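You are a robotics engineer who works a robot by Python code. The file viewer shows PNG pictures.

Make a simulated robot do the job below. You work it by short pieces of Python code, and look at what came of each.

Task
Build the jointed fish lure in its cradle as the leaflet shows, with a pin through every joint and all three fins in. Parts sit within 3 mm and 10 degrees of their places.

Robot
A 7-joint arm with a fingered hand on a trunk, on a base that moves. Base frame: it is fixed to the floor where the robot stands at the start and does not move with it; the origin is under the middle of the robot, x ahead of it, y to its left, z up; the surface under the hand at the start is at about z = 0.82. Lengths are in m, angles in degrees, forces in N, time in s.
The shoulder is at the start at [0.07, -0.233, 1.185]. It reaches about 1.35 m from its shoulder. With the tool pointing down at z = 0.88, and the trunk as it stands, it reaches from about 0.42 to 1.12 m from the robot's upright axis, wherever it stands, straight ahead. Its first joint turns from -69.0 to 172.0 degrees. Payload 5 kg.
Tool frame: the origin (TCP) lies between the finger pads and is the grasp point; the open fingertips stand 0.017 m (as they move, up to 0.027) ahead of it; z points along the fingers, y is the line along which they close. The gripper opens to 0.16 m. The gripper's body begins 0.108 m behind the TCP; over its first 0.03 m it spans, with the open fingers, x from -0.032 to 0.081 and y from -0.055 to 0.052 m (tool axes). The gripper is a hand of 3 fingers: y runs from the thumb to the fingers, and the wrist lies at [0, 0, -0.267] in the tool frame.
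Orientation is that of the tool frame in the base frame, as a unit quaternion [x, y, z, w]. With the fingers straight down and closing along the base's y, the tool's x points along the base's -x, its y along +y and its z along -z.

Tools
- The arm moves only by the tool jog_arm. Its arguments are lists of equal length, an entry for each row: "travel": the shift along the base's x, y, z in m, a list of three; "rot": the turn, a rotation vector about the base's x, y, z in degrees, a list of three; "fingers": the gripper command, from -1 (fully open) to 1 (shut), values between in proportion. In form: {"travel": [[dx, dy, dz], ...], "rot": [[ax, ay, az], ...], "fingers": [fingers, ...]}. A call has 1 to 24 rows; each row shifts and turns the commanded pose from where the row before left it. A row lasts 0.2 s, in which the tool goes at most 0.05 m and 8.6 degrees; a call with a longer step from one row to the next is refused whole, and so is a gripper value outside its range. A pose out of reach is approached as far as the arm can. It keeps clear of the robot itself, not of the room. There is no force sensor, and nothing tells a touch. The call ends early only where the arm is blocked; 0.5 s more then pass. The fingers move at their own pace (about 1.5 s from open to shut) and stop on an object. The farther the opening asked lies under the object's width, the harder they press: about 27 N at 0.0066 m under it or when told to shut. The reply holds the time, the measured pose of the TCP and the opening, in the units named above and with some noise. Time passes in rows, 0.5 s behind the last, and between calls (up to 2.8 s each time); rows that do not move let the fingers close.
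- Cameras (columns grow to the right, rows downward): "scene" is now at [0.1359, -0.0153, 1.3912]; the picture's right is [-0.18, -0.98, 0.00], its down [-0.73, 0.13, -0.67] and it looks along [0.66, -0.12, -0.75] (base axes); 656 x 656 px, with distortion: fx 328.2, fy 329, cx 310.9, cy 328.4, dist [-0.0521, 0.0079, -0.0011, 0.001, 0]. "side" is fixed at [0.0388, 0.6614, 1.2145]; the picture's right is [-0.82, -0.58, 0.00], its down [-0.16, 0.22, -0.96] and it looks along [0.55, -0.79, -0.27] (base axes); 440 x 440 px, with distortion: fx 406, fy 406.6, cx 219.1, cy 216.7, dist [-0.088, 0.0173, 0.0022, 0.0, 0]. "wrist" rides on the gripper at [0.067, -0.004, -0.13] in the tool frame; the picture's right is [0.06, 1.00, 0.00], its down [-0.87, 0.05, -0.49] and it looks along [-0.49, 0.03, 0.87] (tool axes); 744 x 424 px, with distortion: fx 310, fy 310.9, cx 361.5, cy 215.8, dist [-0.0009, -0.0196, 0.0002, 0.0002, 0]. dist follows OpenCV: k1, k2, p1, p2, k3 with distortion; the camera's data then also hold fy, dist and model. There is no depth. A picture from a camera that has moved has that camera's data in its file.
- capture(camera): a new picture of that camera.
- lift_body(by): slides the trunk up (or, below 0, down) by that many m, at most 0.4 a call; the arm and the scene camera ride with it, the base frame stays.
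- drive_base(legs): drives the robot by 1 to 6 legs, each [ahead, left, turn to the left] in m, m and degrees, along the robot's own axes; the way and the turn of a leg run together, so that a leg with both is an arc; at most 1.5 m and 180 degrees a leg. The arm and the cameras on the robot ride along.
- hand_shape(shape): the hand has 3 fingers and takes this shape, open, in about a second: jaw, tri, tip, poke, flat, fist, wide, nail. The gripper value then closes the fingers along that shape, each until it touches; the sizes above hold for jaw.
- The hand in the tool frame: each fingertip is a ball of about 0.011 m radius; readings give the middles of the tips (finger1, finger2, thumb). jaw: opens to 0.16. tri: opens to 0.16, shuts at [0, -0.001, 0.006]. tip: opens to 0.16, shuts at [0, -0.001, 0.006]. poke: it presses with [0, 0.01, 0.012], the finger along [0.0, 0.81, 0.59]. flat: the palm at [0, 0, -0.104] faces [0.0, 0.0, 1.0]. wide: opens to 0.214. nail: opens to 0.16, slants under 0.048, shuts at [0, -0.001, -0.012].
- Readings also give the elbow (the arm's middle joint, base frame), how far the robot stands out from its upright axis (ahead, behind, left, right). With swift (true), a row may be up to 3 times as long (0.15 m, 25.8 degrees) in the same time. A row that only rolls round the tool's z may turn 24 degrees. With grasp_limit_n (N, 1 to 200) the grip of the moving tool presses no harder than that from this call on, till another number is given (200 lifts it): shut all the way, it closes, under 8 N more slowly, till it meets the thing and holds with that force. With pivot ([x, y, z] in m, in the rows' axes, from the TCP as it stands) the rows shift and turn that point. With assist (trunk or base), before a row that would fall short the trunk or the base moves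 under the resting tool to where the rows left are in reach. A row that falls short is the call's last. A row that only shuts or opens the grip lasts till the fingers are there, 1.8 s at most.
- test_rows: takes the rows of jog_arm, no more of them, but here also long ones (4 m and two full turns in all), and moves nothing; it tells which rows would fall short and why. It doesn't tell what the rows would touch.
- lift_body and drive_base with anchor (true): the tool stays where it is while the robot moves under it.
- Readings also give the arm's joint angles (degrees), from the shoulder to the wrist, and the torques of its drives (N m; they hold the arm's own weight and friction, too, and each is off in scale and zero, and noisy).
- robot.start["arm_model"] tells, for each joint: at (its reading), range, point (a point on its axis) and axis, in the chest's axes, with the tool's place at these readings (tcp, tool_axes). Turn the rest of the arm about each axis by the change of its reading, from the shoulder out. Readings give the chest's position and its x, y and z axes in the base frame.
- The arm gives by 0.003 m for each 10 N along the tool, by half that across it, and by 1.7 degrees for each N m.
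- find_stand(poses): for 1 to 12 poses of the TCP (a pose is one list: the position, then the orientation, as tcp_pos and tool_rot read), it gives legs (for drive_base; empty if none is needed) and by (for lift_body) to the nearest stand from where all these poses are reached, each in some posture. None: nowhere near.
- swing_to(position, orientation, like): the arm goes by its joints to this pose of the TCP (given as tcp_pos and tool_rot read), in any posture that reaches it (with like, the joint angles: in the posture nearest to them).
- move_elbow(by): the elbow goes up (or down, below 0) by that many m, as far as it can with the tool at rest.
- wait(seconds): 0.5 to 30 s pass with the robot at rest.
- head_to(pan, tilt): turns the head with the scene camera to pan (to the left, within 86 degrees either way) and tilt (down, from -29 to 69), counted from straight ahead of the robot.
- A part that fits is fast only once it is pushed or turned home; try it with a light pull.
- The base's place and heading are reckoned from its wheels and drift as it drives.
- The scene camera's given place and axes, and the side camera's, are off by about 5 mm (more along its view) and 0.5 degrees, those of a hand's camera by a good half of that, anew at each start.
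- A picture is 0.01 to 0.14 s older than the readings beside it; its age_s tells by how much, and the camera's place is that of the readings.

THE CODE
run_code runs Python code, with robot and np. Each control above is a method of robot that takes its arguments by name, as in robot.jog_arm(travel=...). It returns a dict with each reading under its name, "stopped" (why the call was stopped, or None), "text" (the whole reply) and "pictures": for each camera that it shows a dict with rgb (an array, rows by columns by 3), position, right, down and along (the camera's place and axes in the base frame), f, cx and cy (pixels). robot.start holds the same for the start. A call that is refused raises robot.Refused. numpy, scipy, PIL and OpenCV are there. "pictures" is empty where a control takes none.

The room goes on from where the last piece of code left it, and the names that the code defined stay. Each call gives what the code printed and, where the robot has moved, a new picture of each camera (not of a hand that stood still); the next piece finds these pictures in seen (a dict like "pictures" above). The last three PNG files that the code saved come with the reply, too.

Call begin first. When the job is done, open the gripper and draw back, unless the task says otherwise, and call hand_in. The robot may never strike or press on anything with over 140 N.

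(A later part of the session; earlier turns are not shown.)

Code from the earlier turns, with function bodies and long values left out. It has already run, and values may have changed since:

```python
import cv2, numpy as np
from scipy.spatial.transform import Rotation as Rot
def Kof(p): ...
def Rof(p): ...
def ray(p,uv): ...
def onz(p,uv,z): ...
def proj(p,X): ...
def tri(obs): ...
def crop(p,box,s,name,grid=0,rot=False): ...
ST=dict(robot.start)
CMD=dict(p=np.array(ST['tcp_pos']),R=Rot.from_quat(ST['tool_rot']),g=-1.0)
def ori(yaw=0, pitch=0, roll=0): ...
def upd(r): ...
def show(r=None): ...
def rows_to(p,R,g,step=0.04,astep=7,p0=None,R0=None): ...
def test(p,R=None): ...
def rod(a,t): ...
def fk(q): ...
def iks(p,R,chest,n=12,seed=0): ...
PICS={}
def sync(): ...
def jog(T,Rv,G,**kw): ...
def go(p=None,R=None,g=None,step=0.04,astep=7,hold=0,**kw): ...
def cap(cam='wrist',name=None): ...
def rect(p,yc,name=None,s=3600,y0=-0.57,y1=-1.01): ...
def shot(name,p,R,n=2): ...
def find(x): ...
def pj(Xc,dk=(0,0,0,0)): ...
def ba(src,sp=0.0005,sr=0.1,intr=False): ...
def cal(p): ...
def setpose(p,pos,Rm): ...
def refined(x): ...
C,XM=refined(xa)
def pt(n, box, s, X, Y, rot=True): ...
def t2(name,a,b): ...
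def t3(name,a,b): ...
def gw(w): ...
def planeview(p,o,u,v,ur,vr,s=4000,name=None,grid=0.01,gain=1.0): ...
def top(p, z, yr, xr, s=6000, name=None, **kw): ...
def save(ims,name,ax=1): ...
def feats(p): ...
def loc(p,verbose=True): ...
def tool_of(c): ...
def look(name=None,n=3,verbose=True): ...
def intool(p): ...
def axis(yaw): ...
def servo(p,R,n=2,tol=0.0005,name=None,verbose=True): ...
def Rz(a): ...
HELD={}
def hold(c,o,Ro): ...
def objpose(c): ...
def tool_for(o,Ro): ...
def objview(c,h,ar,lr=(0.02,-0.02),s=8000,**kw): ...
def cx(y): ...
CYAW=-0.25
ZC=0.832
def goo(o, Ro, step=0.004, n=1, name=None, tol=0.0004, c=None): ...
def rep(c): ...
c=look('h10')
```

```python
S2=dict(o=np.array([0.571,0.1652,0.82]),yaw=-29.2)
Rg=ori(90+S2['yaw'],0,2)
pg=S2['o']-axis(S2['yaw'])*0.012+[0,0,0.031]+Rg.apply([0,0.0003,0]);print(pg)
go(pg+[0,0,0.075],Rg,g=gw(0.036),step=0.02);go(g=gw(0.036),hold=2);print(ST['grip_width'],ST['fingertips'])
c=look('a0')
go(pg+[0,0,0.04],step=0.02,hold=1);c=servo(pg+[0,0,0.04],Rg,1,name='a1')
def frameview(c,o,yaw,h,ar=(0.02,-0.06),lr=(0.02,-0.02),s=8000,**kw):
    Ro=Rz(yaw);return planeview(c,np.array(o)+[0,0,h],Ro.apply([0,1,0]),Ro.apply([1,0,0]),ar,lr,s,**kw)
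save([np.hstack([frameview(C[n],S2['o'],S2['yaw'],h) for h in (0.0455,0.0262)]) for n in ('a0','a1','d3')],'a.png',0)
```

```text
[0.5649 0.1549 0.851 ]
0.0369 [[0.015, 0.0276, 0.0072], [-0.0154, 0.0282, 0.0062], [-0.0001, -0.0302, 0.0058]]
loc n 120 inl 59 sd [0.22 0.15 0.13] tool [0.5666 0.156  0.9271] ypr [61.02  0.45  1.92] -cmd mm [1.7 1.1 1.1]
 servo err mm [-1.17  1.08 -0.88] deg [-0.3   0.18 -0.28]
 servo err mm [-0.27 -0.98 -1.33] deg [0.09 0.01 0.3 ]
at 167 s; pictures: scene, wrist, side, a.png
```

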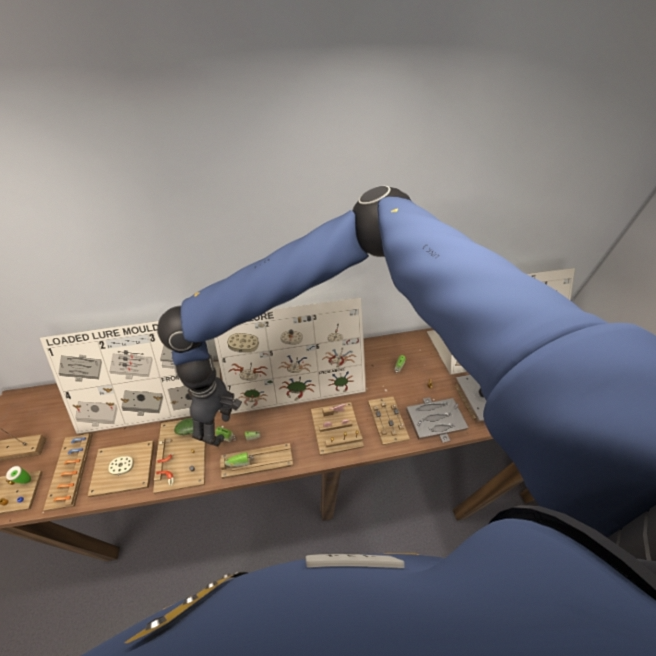

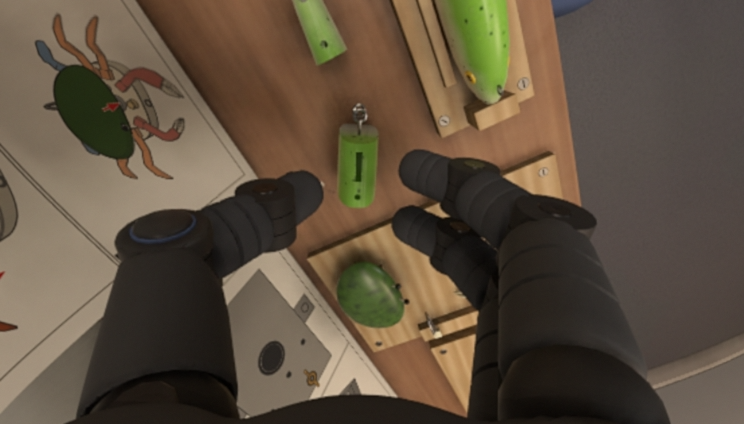

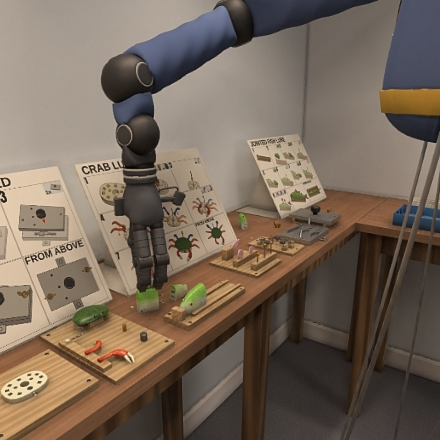

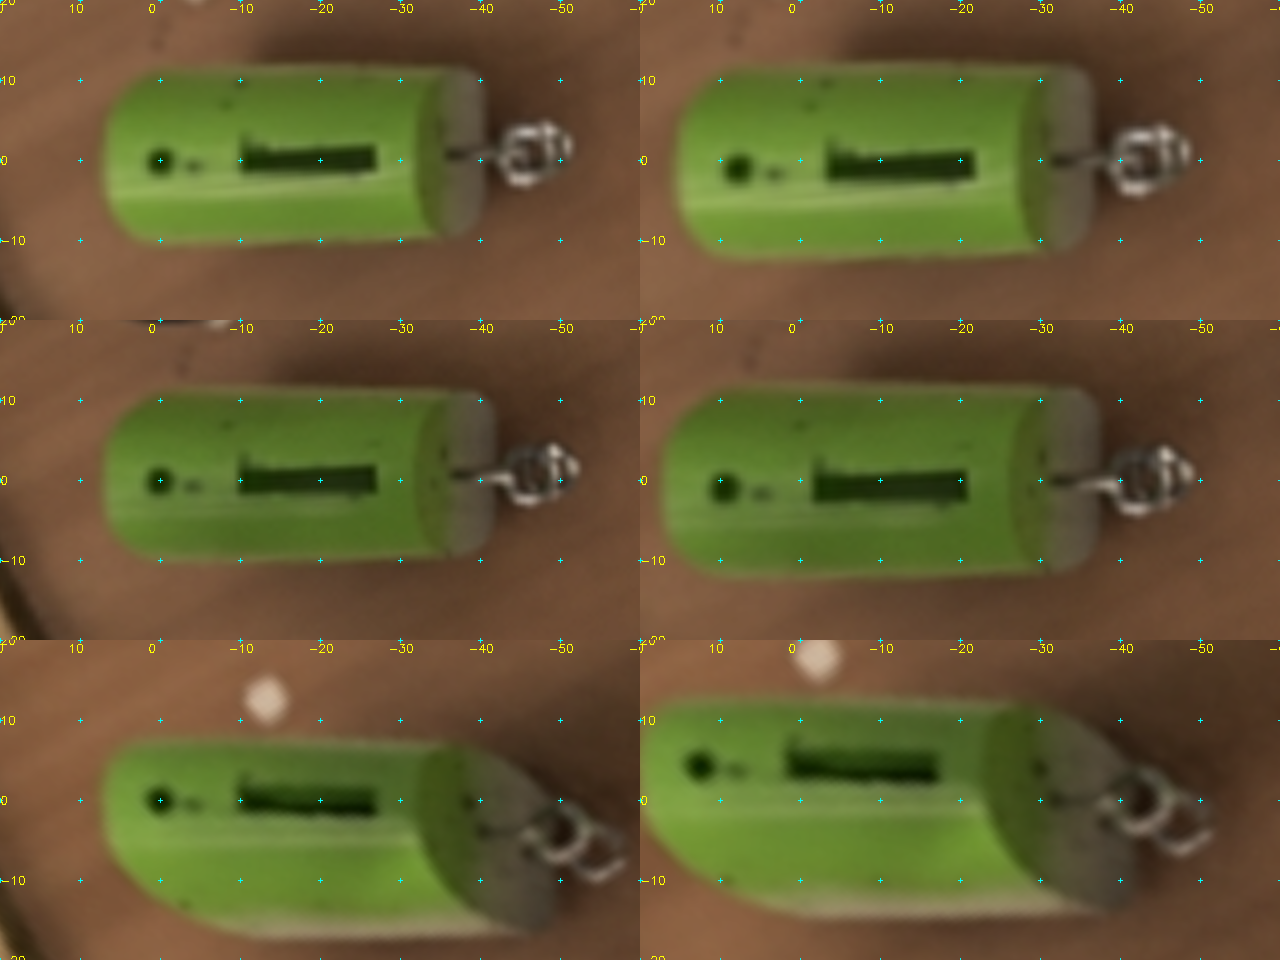

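```python
go(CMD['p']+[0,0,-0.040],step=0.008,hold=1);c=servo(pg,Rg,2,tol=0.0006,name='a2')
go(g=gw(0.027),hold=1,grasp_limit_n=8);print(ST['grip_width'],ST['fingertips'])
go(g=gw(0.012),hold=3,grasp_limit_n=8);print(ST['grip_width'],ST['fingertips'])
c=look('a3')
go(CMD['p']+[0,0,0.01],step=0.004);go(CMD['p']+[0,0,0.05],step=0.015);c=look('a4')
hold(C['a3'],S2['o'],Rz(S2['yaw']))
save([np.hstack([frameview(C[n],S2['o'],S2['yaw'],h,s=9000) for h in (0.0455,0.0262)]) for n in ('a2','a3')]+[np.hstack([objview(c,h,(0.02,-0.06),s=9000) for h in (0.0455,0.0262)])],'a.png',0)
```

```text
servo err mm [ 0.06  0.12 -1.07] deg [0.18 0.13 0.3 ]
 servo err mm [-0.33 -0.24 -0.04] deg [ 0.04 -0.05 -0.27]
0.0268 [[0.0151, 0.0213, 0.0051], [-0.015, 0.0209, 0.005], [-0.0001, -0.0217, 0.0031]]
0.0215 [[0.0153, 0.02, 0.0056], [-0.0153, 0.02, 0.0063], [-0.0001, -0.0216, 0.0039]]
loc n 47 inl 13 sd [0.23 0.19 0.18] tool [0.5652 0.1553 0.8513] ypr [61.03 -0.1   2.  ] -cmd mm [ 1.2 -0.5  1.8]
loc n 91 inl 47 sd [0.24 0.19 0.14] tool [0.5653 0.1553 0.9109] ypr [61.05  0.04  1.91] -cmd mm [ 1.3 -0.6  1.4]
at 174 s; pictures: scene, wrist, side, a.png
```

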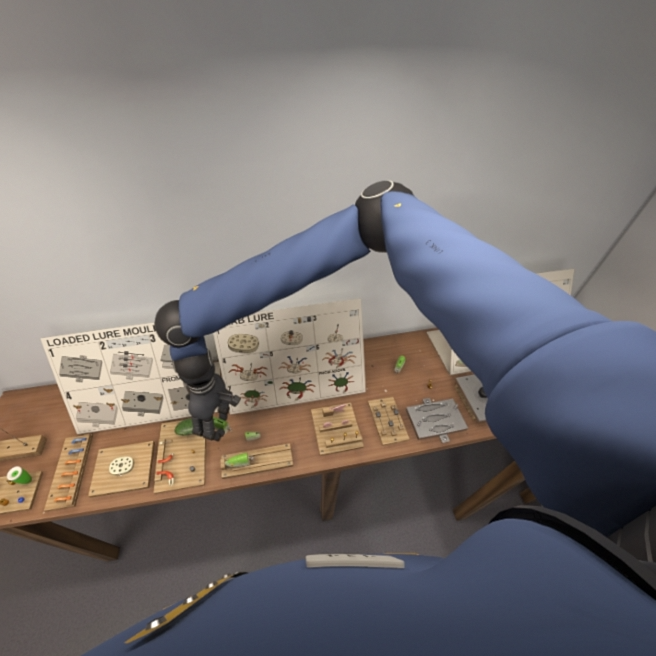

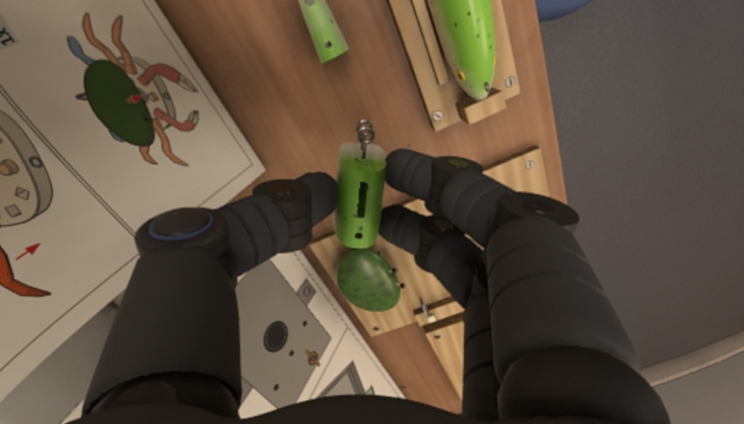

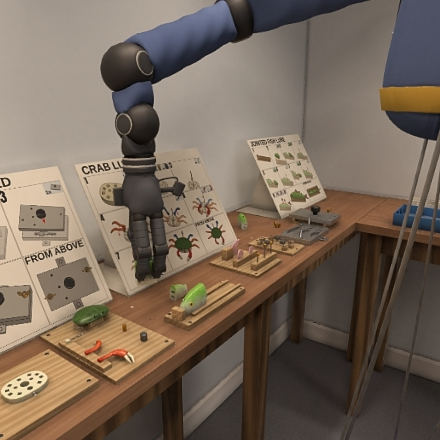

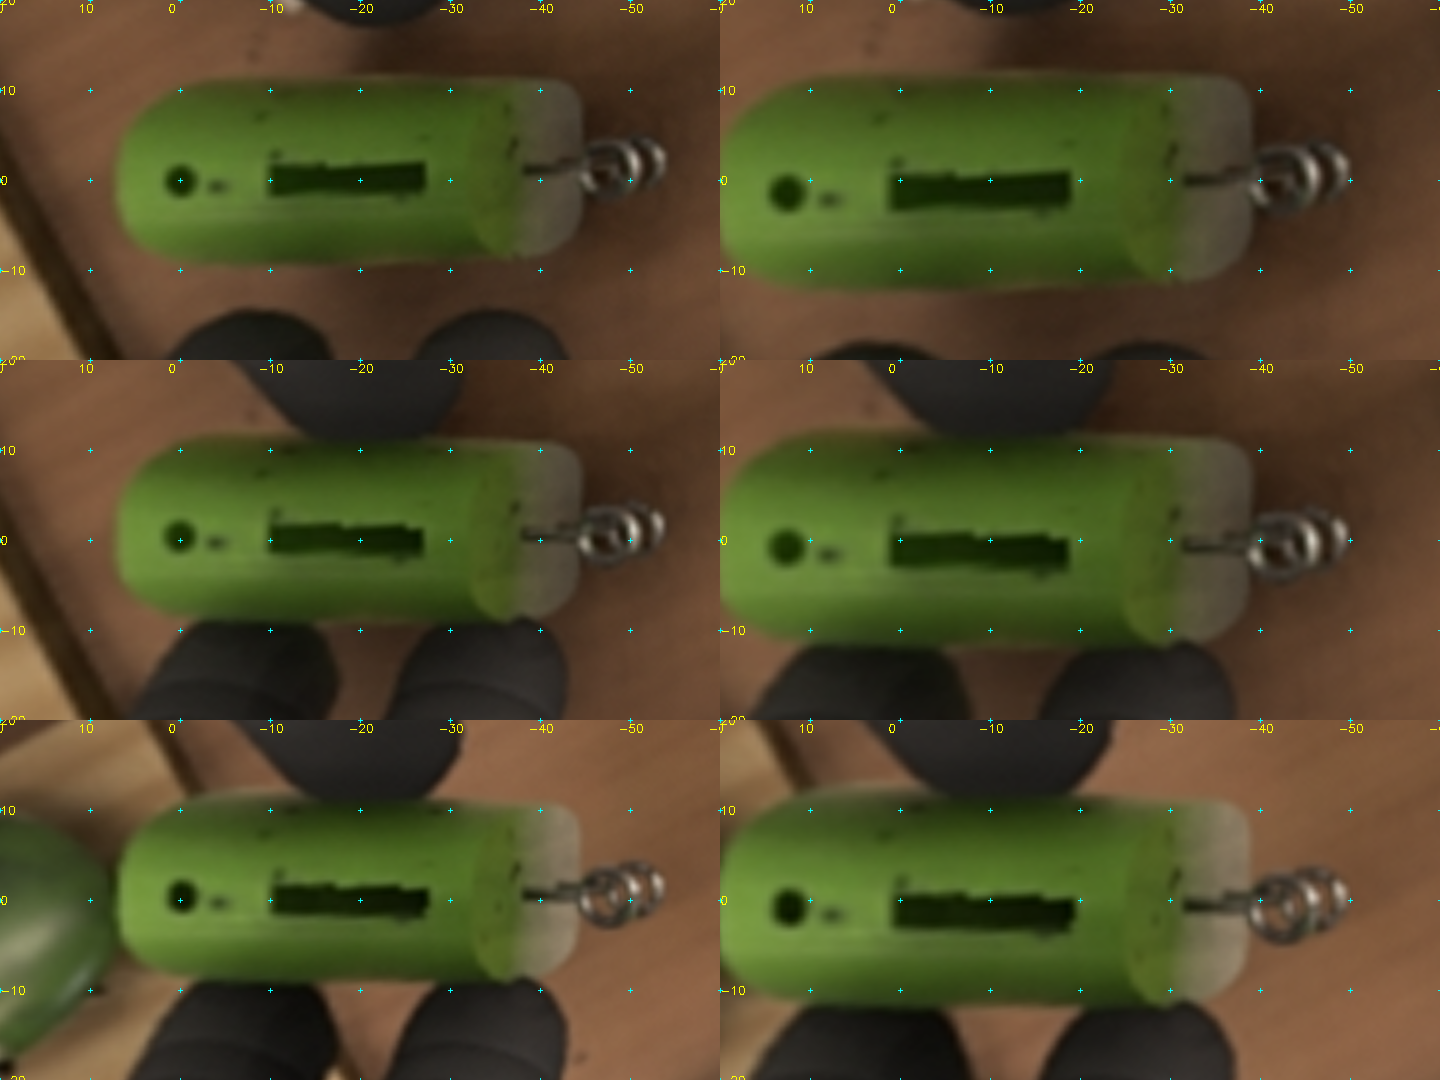

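```python
def adj(lat=0,along=0,up=0,yaw=0,roll=0,pitch=0):
    HELD['p']=HELD['p']+HELD['R'].apply(np.array([lat,along,up])/1000);HELD['R']=HELD['R']*Rot.from_euler('ZYX',[yaw,roll,pitch],degrees=True)
adj(lat=0.45,along=-0.15,yaw=-1.6)
go(CMD['p']+[0,0,0.02],step=0.02)
p,R=tool_for((0.4794,0.055,ZC+0.07),Rz(CYAW));go(p,R,step=0.02)
p,R=tool_for((0.4794,0.055,ZC+0.012),Rz(CYAW));go(p,R,step=0.01,hold=1);c=servo(p,R,1,name='a5');rep(c)
c=goo((0.4794,0.057,ZC+0.002),Rz(CYAW),step=0.003,n=1,name='a6')
for i in range(2):
    go(CMD['p']+[0,0,-0.001],hold=1);c=look('a7',verbose=False);rep(c)
save([top(c,0.859,(0.125,0.0),(0.455,0.505),10000),np.hstack([objview(c,h,(0.015,-0.055),s=9000)[:,:625] for h in (0.0455,0.0262)])],'a.png',0)
```

```text
servo err mm [-0.35 -0.3  -0.33] deg [-0.45  0.41 -0.21]
part at [479.9  55.5 844.4] [-0.04 -0.4   0.45] tool-cmd [0.4 0.3 0.3] tq [46.85, -5.09, 5.11, 10.46, 0.31, 0.44, -0.06]
 servo err mm [ 0.38  0.44 -0.37] deg [ 0.03  0.2  -0.26]
 servo err mm [ 0.11 -0.38 -1.05] deg [-0.16 -0.27  0.28]
part at [479.2  57.5 835.1] [-0.53  0.27  0.16]
part at [479.3  56.6 833.9] [-0.47  0.32  0.17] tool-cmd [-0.  -0.5  1.5] tq [48.47, -4.2, 4.23, 9.66, 0.29, 0.58, -0.14]
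part at [479.4  56.9 832.9] [-0.5   0.34  0.11] tool-cmd [ 0.1 -0.1  1.5] tq [47.89, -5.2, 4.69, 10.0, 0.47, 0.46, 0.1]
at 181 s; pictures: scene, wrist, side, a.png
```

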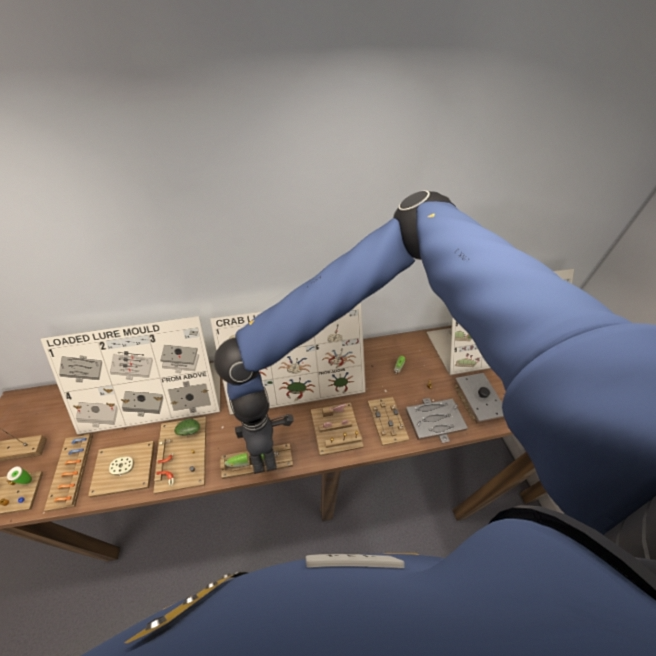

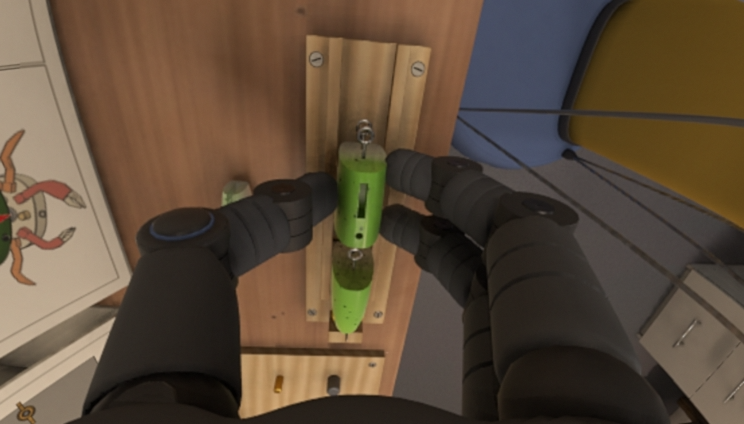

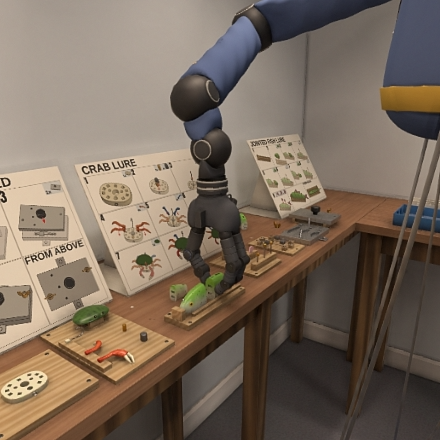

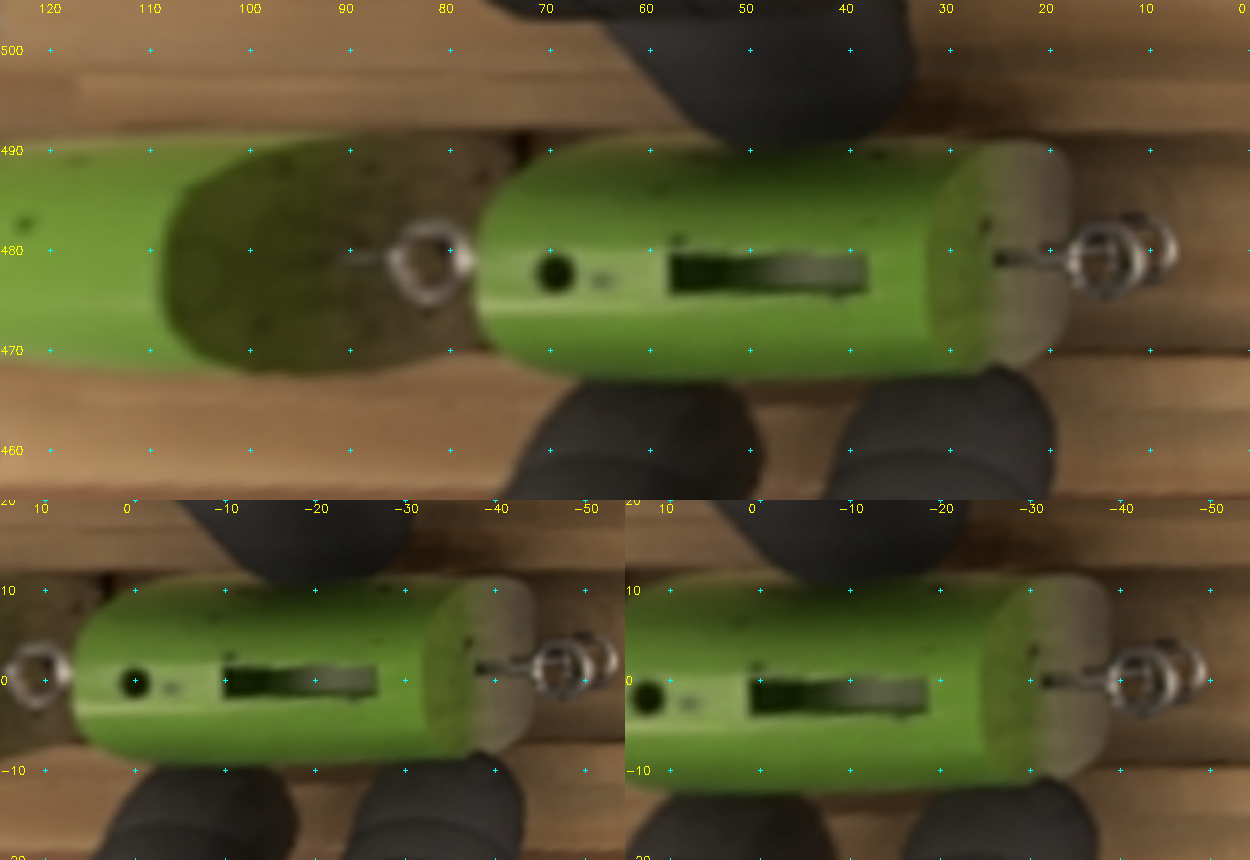

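```python
SC=np.array([[0.5052,0.1575,0.8322],[0.4553,0.1578,0.8322],[0.5044,-0.0127,0.8322],[0.4544,-0.0124,0.8322]])
def screws(c):
    return np.hstack([planeview(c,s,(0,1,0),(1,0,0),(0.007,-0.007),(0.007,-0.007),14000,grid=0.005) for s in SC])
save([screws(C[n]) for n in ('d3','d5','c6','h10','a7')],'a.png',0)
loc(PICS['a7']);loc(PICS['a6']);
```

```text
loc n 71 inl 36 sd [0.19 0.15 0.18] tool [0.4791 0.0455 0.8641] ypr [91.33  0.03  2.34] -cmd mm [ 0.1 -0.1  1.5]
loc n 76 inl 36 sd [0.22 0.17 0.19] tool [0.4789 0.046  0.8663] ypr [91.3   0.07  2.26] -cmd mm [-0.1  0.4  1.7]
at 181 s; pictures: a.png
```

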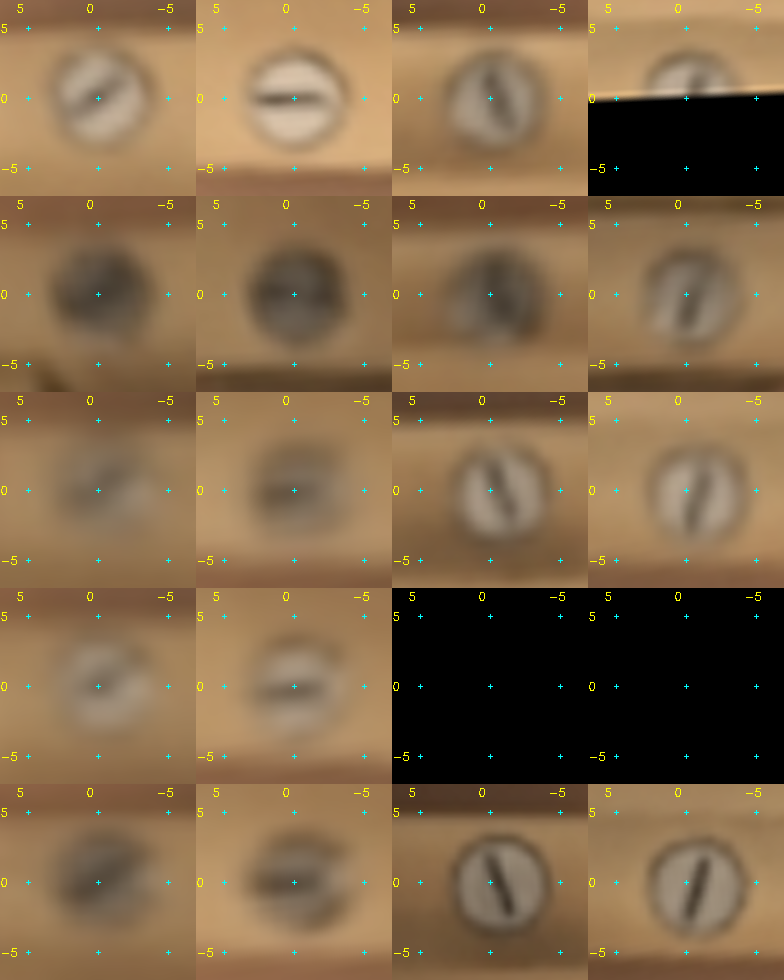

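```python
go(CMD['p']+[0,0,-0.0007],hold=1);c=look(verbose=False);rep(c)
def slide(y,xt,z,step=0.0015):
    global c
    o,_=objpose(c);d=np.array([0.7*(xt-o[0]),y-o[1],np.clip(0.7*(z-o[2]),-0.0005,0.0005)])
    go(CMD['p']+d,step=step,hold=1);c=look(n=2,verbose=False);rep(c);return c
V=[]
for y in (0.064,0.068,0.0715,0.075):
    c=slide(y,0.4792,ZC+0.0002);V.append(top(c,0.8775,(0.15,0.03),(0.462,0.498),8000))
save(V,'a.png',0)
```

```text
part at [479.4  56.2 832.2] [-0.49  0.28  0.17] tool-cmd [ 0.1 -0.9  1.5] tq [45.61, -5.0, 4.12, 9.97, 0.42, 0.52, -0.17]
part at [479.   63.8 832.4] [-0.52  0.32  0.11] tool-cmd [-0.1 -1.   1.7] tq [46.93, -4.99, 4.02, 9.62, 0.51, 0.59, -0.04]
part at [479.6  68.2 832.4] [-0.53  0.27  0.13] tool-cmd [ 0.3 -0.8  1.8] tq [46.82, -4.62, 4.58, 10.66, 0.38, 0.59, -0.04]
part at [478.7  71.6 832.3] [-0.5   0.28  0.16] tool-cmd [-0.3 -0.7  1.9] tq [46.08, -5.73, 4.94, 10.64, 0.4, 0.45, -0.08]
part at [479.2  75.1 832.1] [-0.47  0.26  0.1 ] tool-cmd [-0.2 -0.7  1.8] tq [45.55, -5.92, 5.26, 9.63, 0.32, 0.55, 0.01]
at 186 s; pictures: scene, wrist, side, a.png
```

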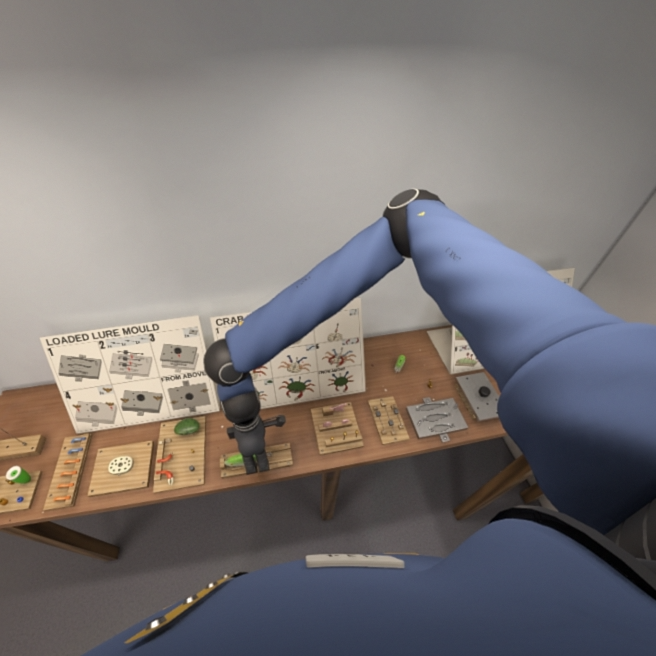

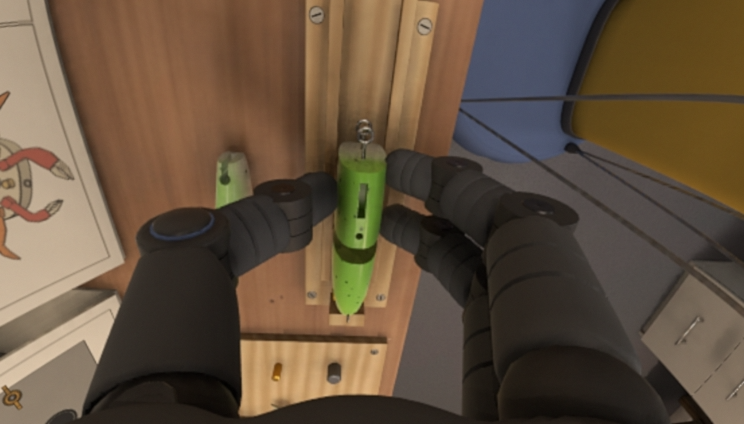

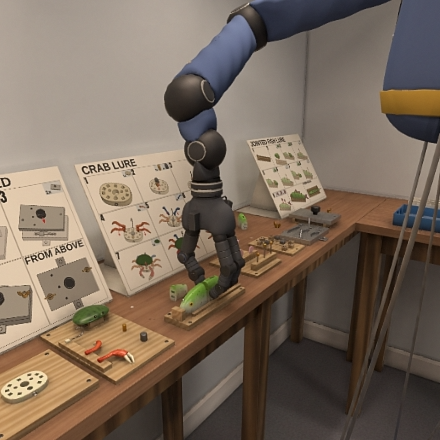

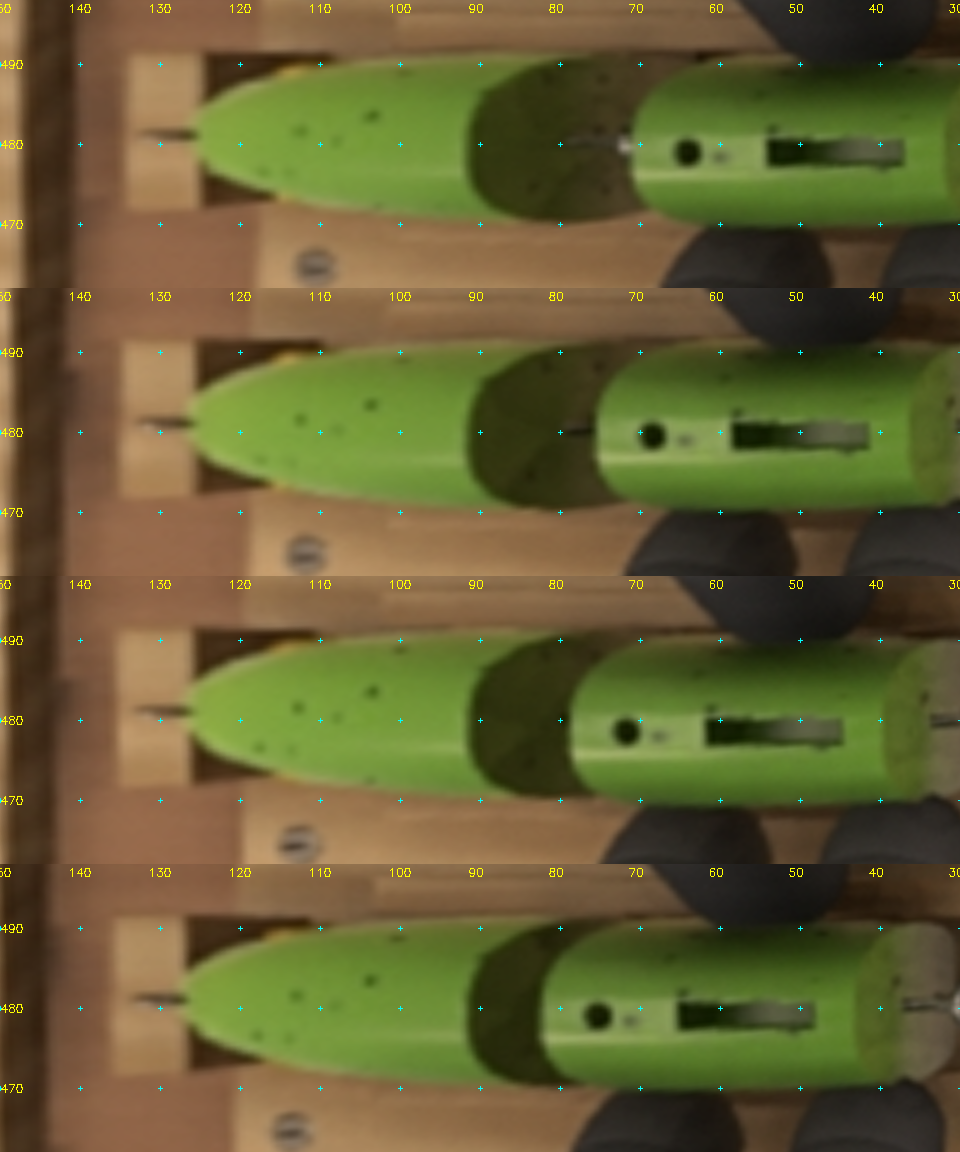

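```python
V=[]
for y in (0.078,0.0797,0.0804):
    c=slide(y,0.4792,ZC,step=0.001);V.append(top(c,0.8775,(0.15,0.03),(0.462,0.498),8000))
save(V,'a.png',0)
```

```text
part at [479.7  77.9 832.2] [-0.52  0.29  0.09] tool-cmd [ 0.3 -0.8  1.9] tq [46.01, -5.32, 4.6, 9.9, 0.61, 0.76, -0.1]
part at [478.7  79.4 832.3] [-0.48  0.25  0.16] tool-cmd [-0.3 -1.1  2.2] tq [47.25, -6.74, 4.92, 10.74, 0.56, 0.76, -0.21]
part at [480.2  80.8 832.6] [-0.51  0.27  0.13] tool-cmd [ 0.8 -0.6  2.7] tq [47.39, -5.73, 4.42, 9.51, 0.37, 0.57, -0.05]
at 188 s; pictures: scene, wrist, side, a.png
```

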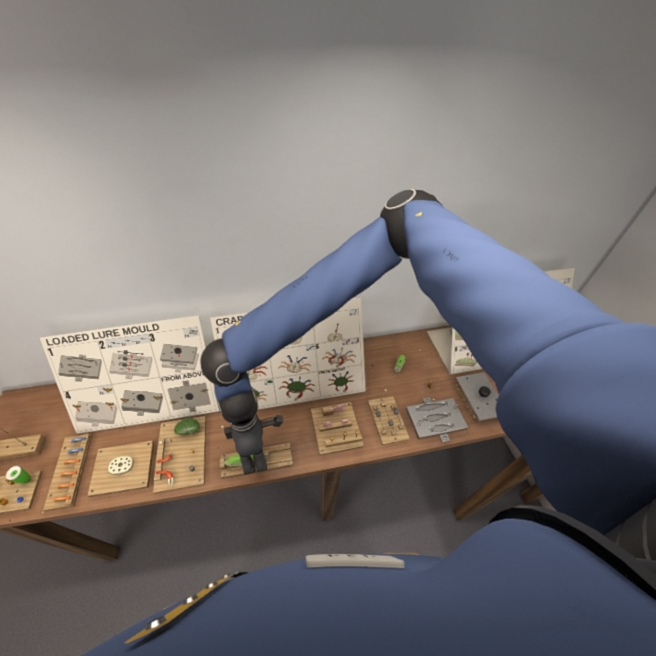

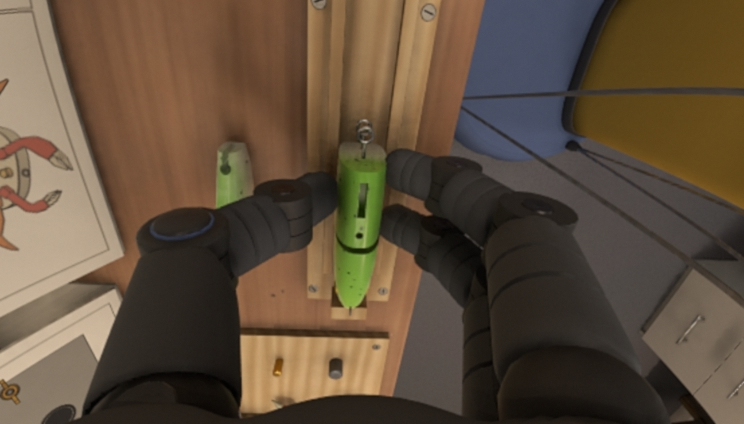

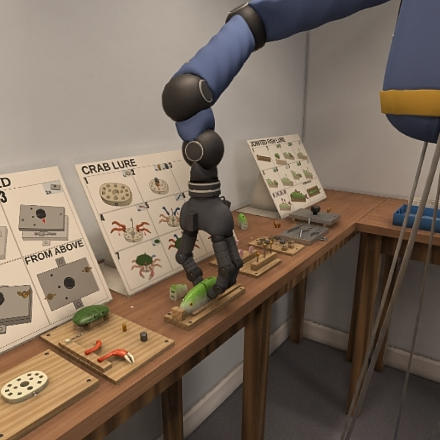

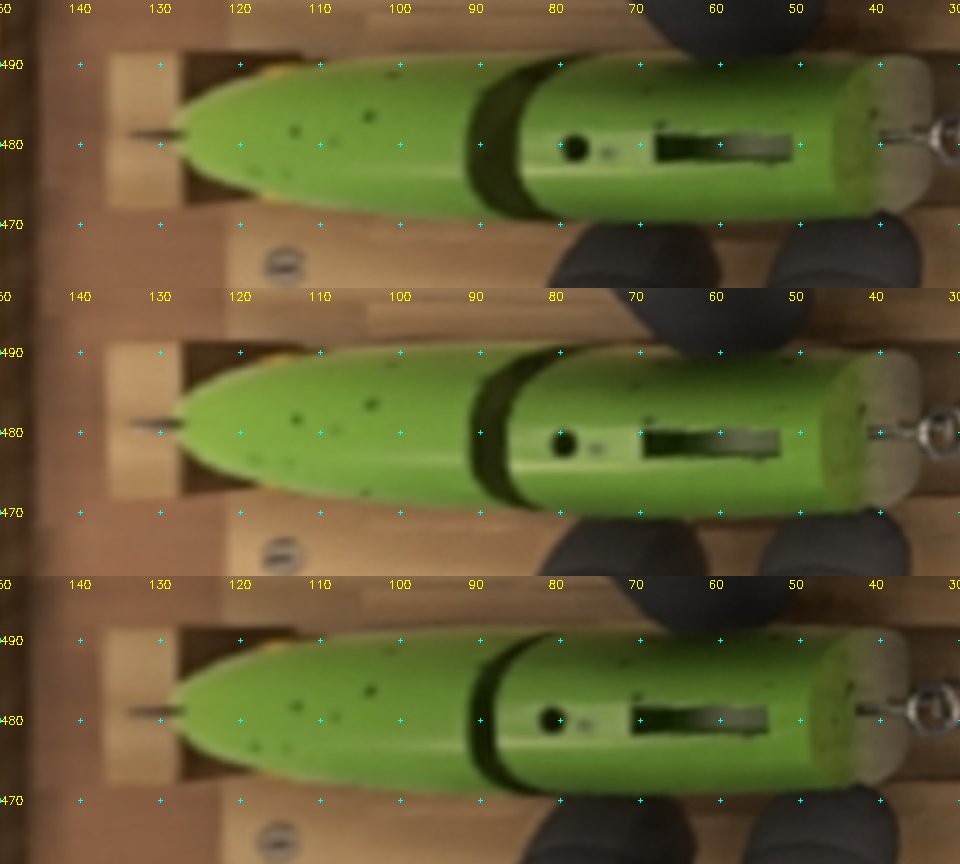

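```python
def trim(t,n=5,tol=0.00035,gain=0.6):
    global c
    for i in range(n):
        o,_=objpose(c);e=np.array(t)-o
        if np.abs(e[:2]).max()<tol and abs(e[2])<0.0006: return
        e[2]=np.clip(e[2],-0.0005,0.0005)
        go(CMD['p']+gain*e,hold=1);c=look(n=2,verbose=False);rep(c)
trim((0.4794,0.0803,ZC))
go(g=gw(0.028),hold=1);go(g=gw(0.04),hold=1);print(ST['grip_width'],ST['fingertips'])
c=look('a8')
go(CMD['p']+[0,0,0.05],step=0.01);go(g=gw(0.08));go((0.483,0.10,0.92),ori(90,-20));c=look('a9');print(c['position'])
save([top(C[n],0.8775,(0.15,0.02),(0.46,0.50),10000) for n in ('a8','a9')],'a.png',0)
```

```text
part at [479.1  80.5 832.7] [-0.54  0.23  0.11] tool-cmd [ 0.2 -0.6  3.1] tq [46.21, -3.58, 5.55, 11.26, 0.38, 0.52, 0.04]
part at [479.2  80.7 832.3] [-0.55  0.28  0.06] tool-cmd [ 0.1 -0.3  3. ] tq [46.96, -3.97, 5.67, 10.62, 0.37, 0.57, -0.1]
part at [479.2  80.3 832.3] [-0.56  0.26  0.06] tool-cmd [-0.1 -0.5  3.2] tq [45.66, -4.39, 3.38, 10.29, 0.27, 0.51, -0.04]
0.0395 [[0.0148, 0.0307, 0.0058], [-0.0148, 0.0299, 0.0074], [-0.0002, -0.0321, 0.0047]]
loc n 41 inl 22 sd [0.26 0.19 0.2 ] tool [0.4791 0.0687 0.8625] ypr [91.34 -0.01  2.22] -cmd mm [ 0.2 -0.7  2.1]
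loc n 115 inl 73 sd [0.23 0.24 0.14] tool [0.4817 0.0996 0.9223] ypr [ 90.09 -19.83   0.09] -cmd mm [-1.3 -0.4  2.3]
[0.4854 0.0816 1.0744]
at 196 s; pictures: scene, wrist, side, a.png
```

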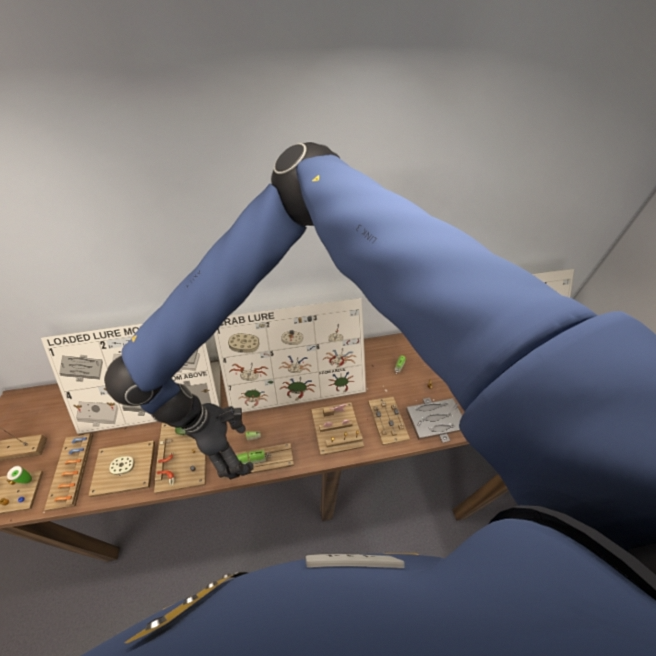

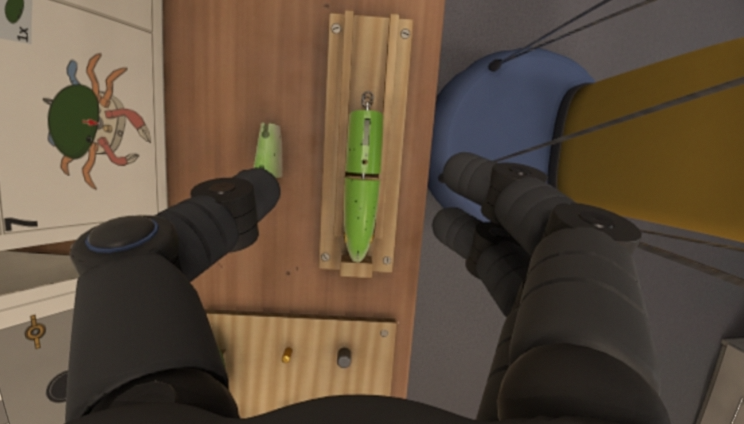

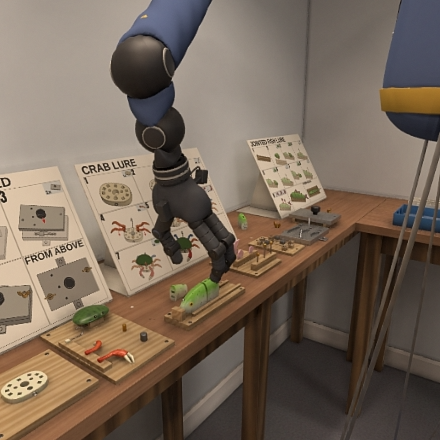

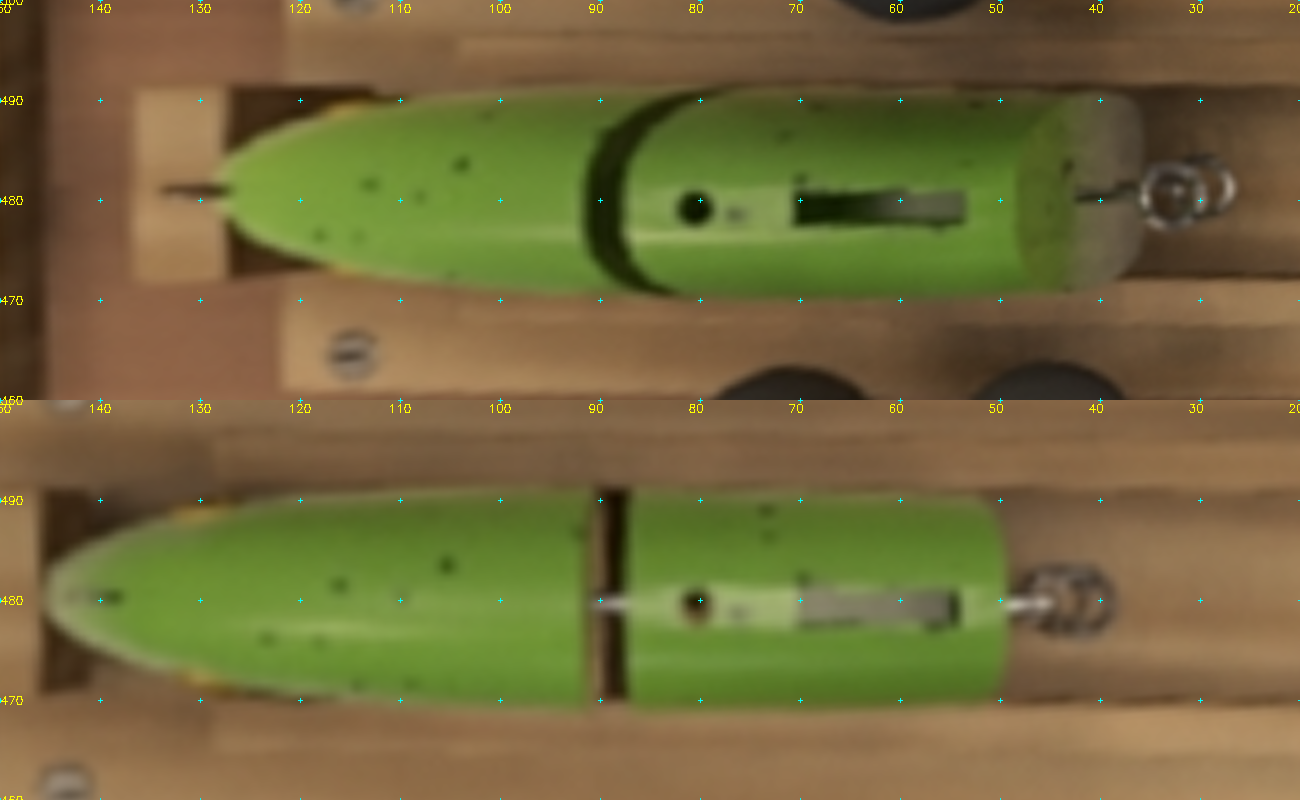

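```python
go((0.49,0.0,0.95),ori(90,0),g=-1)
L=[('p0',(0.49,-0.10,0.93),ori(90,0)),('p1',(0.49,-0.16,0.92),ori(90,0)),('p2',(0.50,-0.20,0.92),ori(90,15)),('p3',(0.51,-0.17,0.925),ori(40,20)),('p4',(0.50,-0.17,0.92),ori(0,28)),('p5',(0.52,-0.15,0.93),ori(140,10))]
for n,p,R in L:
    t=test(p,R)
    if not t.startswith('every'): print(n,t); continue
    go(p,R,hold=1);look(n)
def sidev(c,x,yr,zr,s=8000,**kw): return planeview(c,(x,0,0),(0,1,0),(0,0,1),(max(yr),min(yr)),(max(zr),min(zr)),s,**kw)
save([sidev(C[n],0.4865,(-0.12,-0.225),(0.835,0.89),7000) for n in ('c1','p4')],'a.png',1)
ims=[top(C[n],0.880,(-0.12,-0.225),(0.47,0.505),7000) for n in ('tr1','p0','p1','p2')]
save([np.hstack(ims[:2]),np.hstack(ims[2:])],'b.png',0)
```

```text
loc n 89 inl 55 sd [0.22 0.16 0.16] tool [ 0.4889 -0.1018  0.9329] ypr [90.31  0.39 -0.16] -cmd mm [-1.1 -1.8  2.9]
loc n 134 inl 85 sd [0.19 0.19 0.16] tool [ 0.4893 -0.162   0.9233] ypr [90.29  0.4  -0.14] -cmd mm [-0.7 -2.   3.3]
loc n 166 inl 95 sd [0.19 0.11 0.17] tool [ 0.4986 -0.2002  0.9224] ypr [90.25 15.18 -0.03] -cmd mm [-1.4 -0.2  2.4]
loc n 332 inl 241 sd [0.13 0.1  0.17] tool [ 0.5103 -0.1705  0.9263] ypr [40.16 20.22  0.02] -cmd mm [ 0.3 -0.5  1.3]
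loc n 478 inl 369 sd [0.08 0.08 0.16] tool [ 0.501  -0.1712  0.9205] ypr [-0.16 28.21 -0.2 ] -cmd mm [ 1.  -1.2  0.5]
loc n 55 inl 18 sd [0.26 0.18 0.19] tool [ 0.521  -0.1504  0.9323] ypr [139.96  10.14  -0.35] -cmd mm [ 1.  -0.4  2.3]
at 210 s; pictures: scene, wrist, side, a.png, b.png
```

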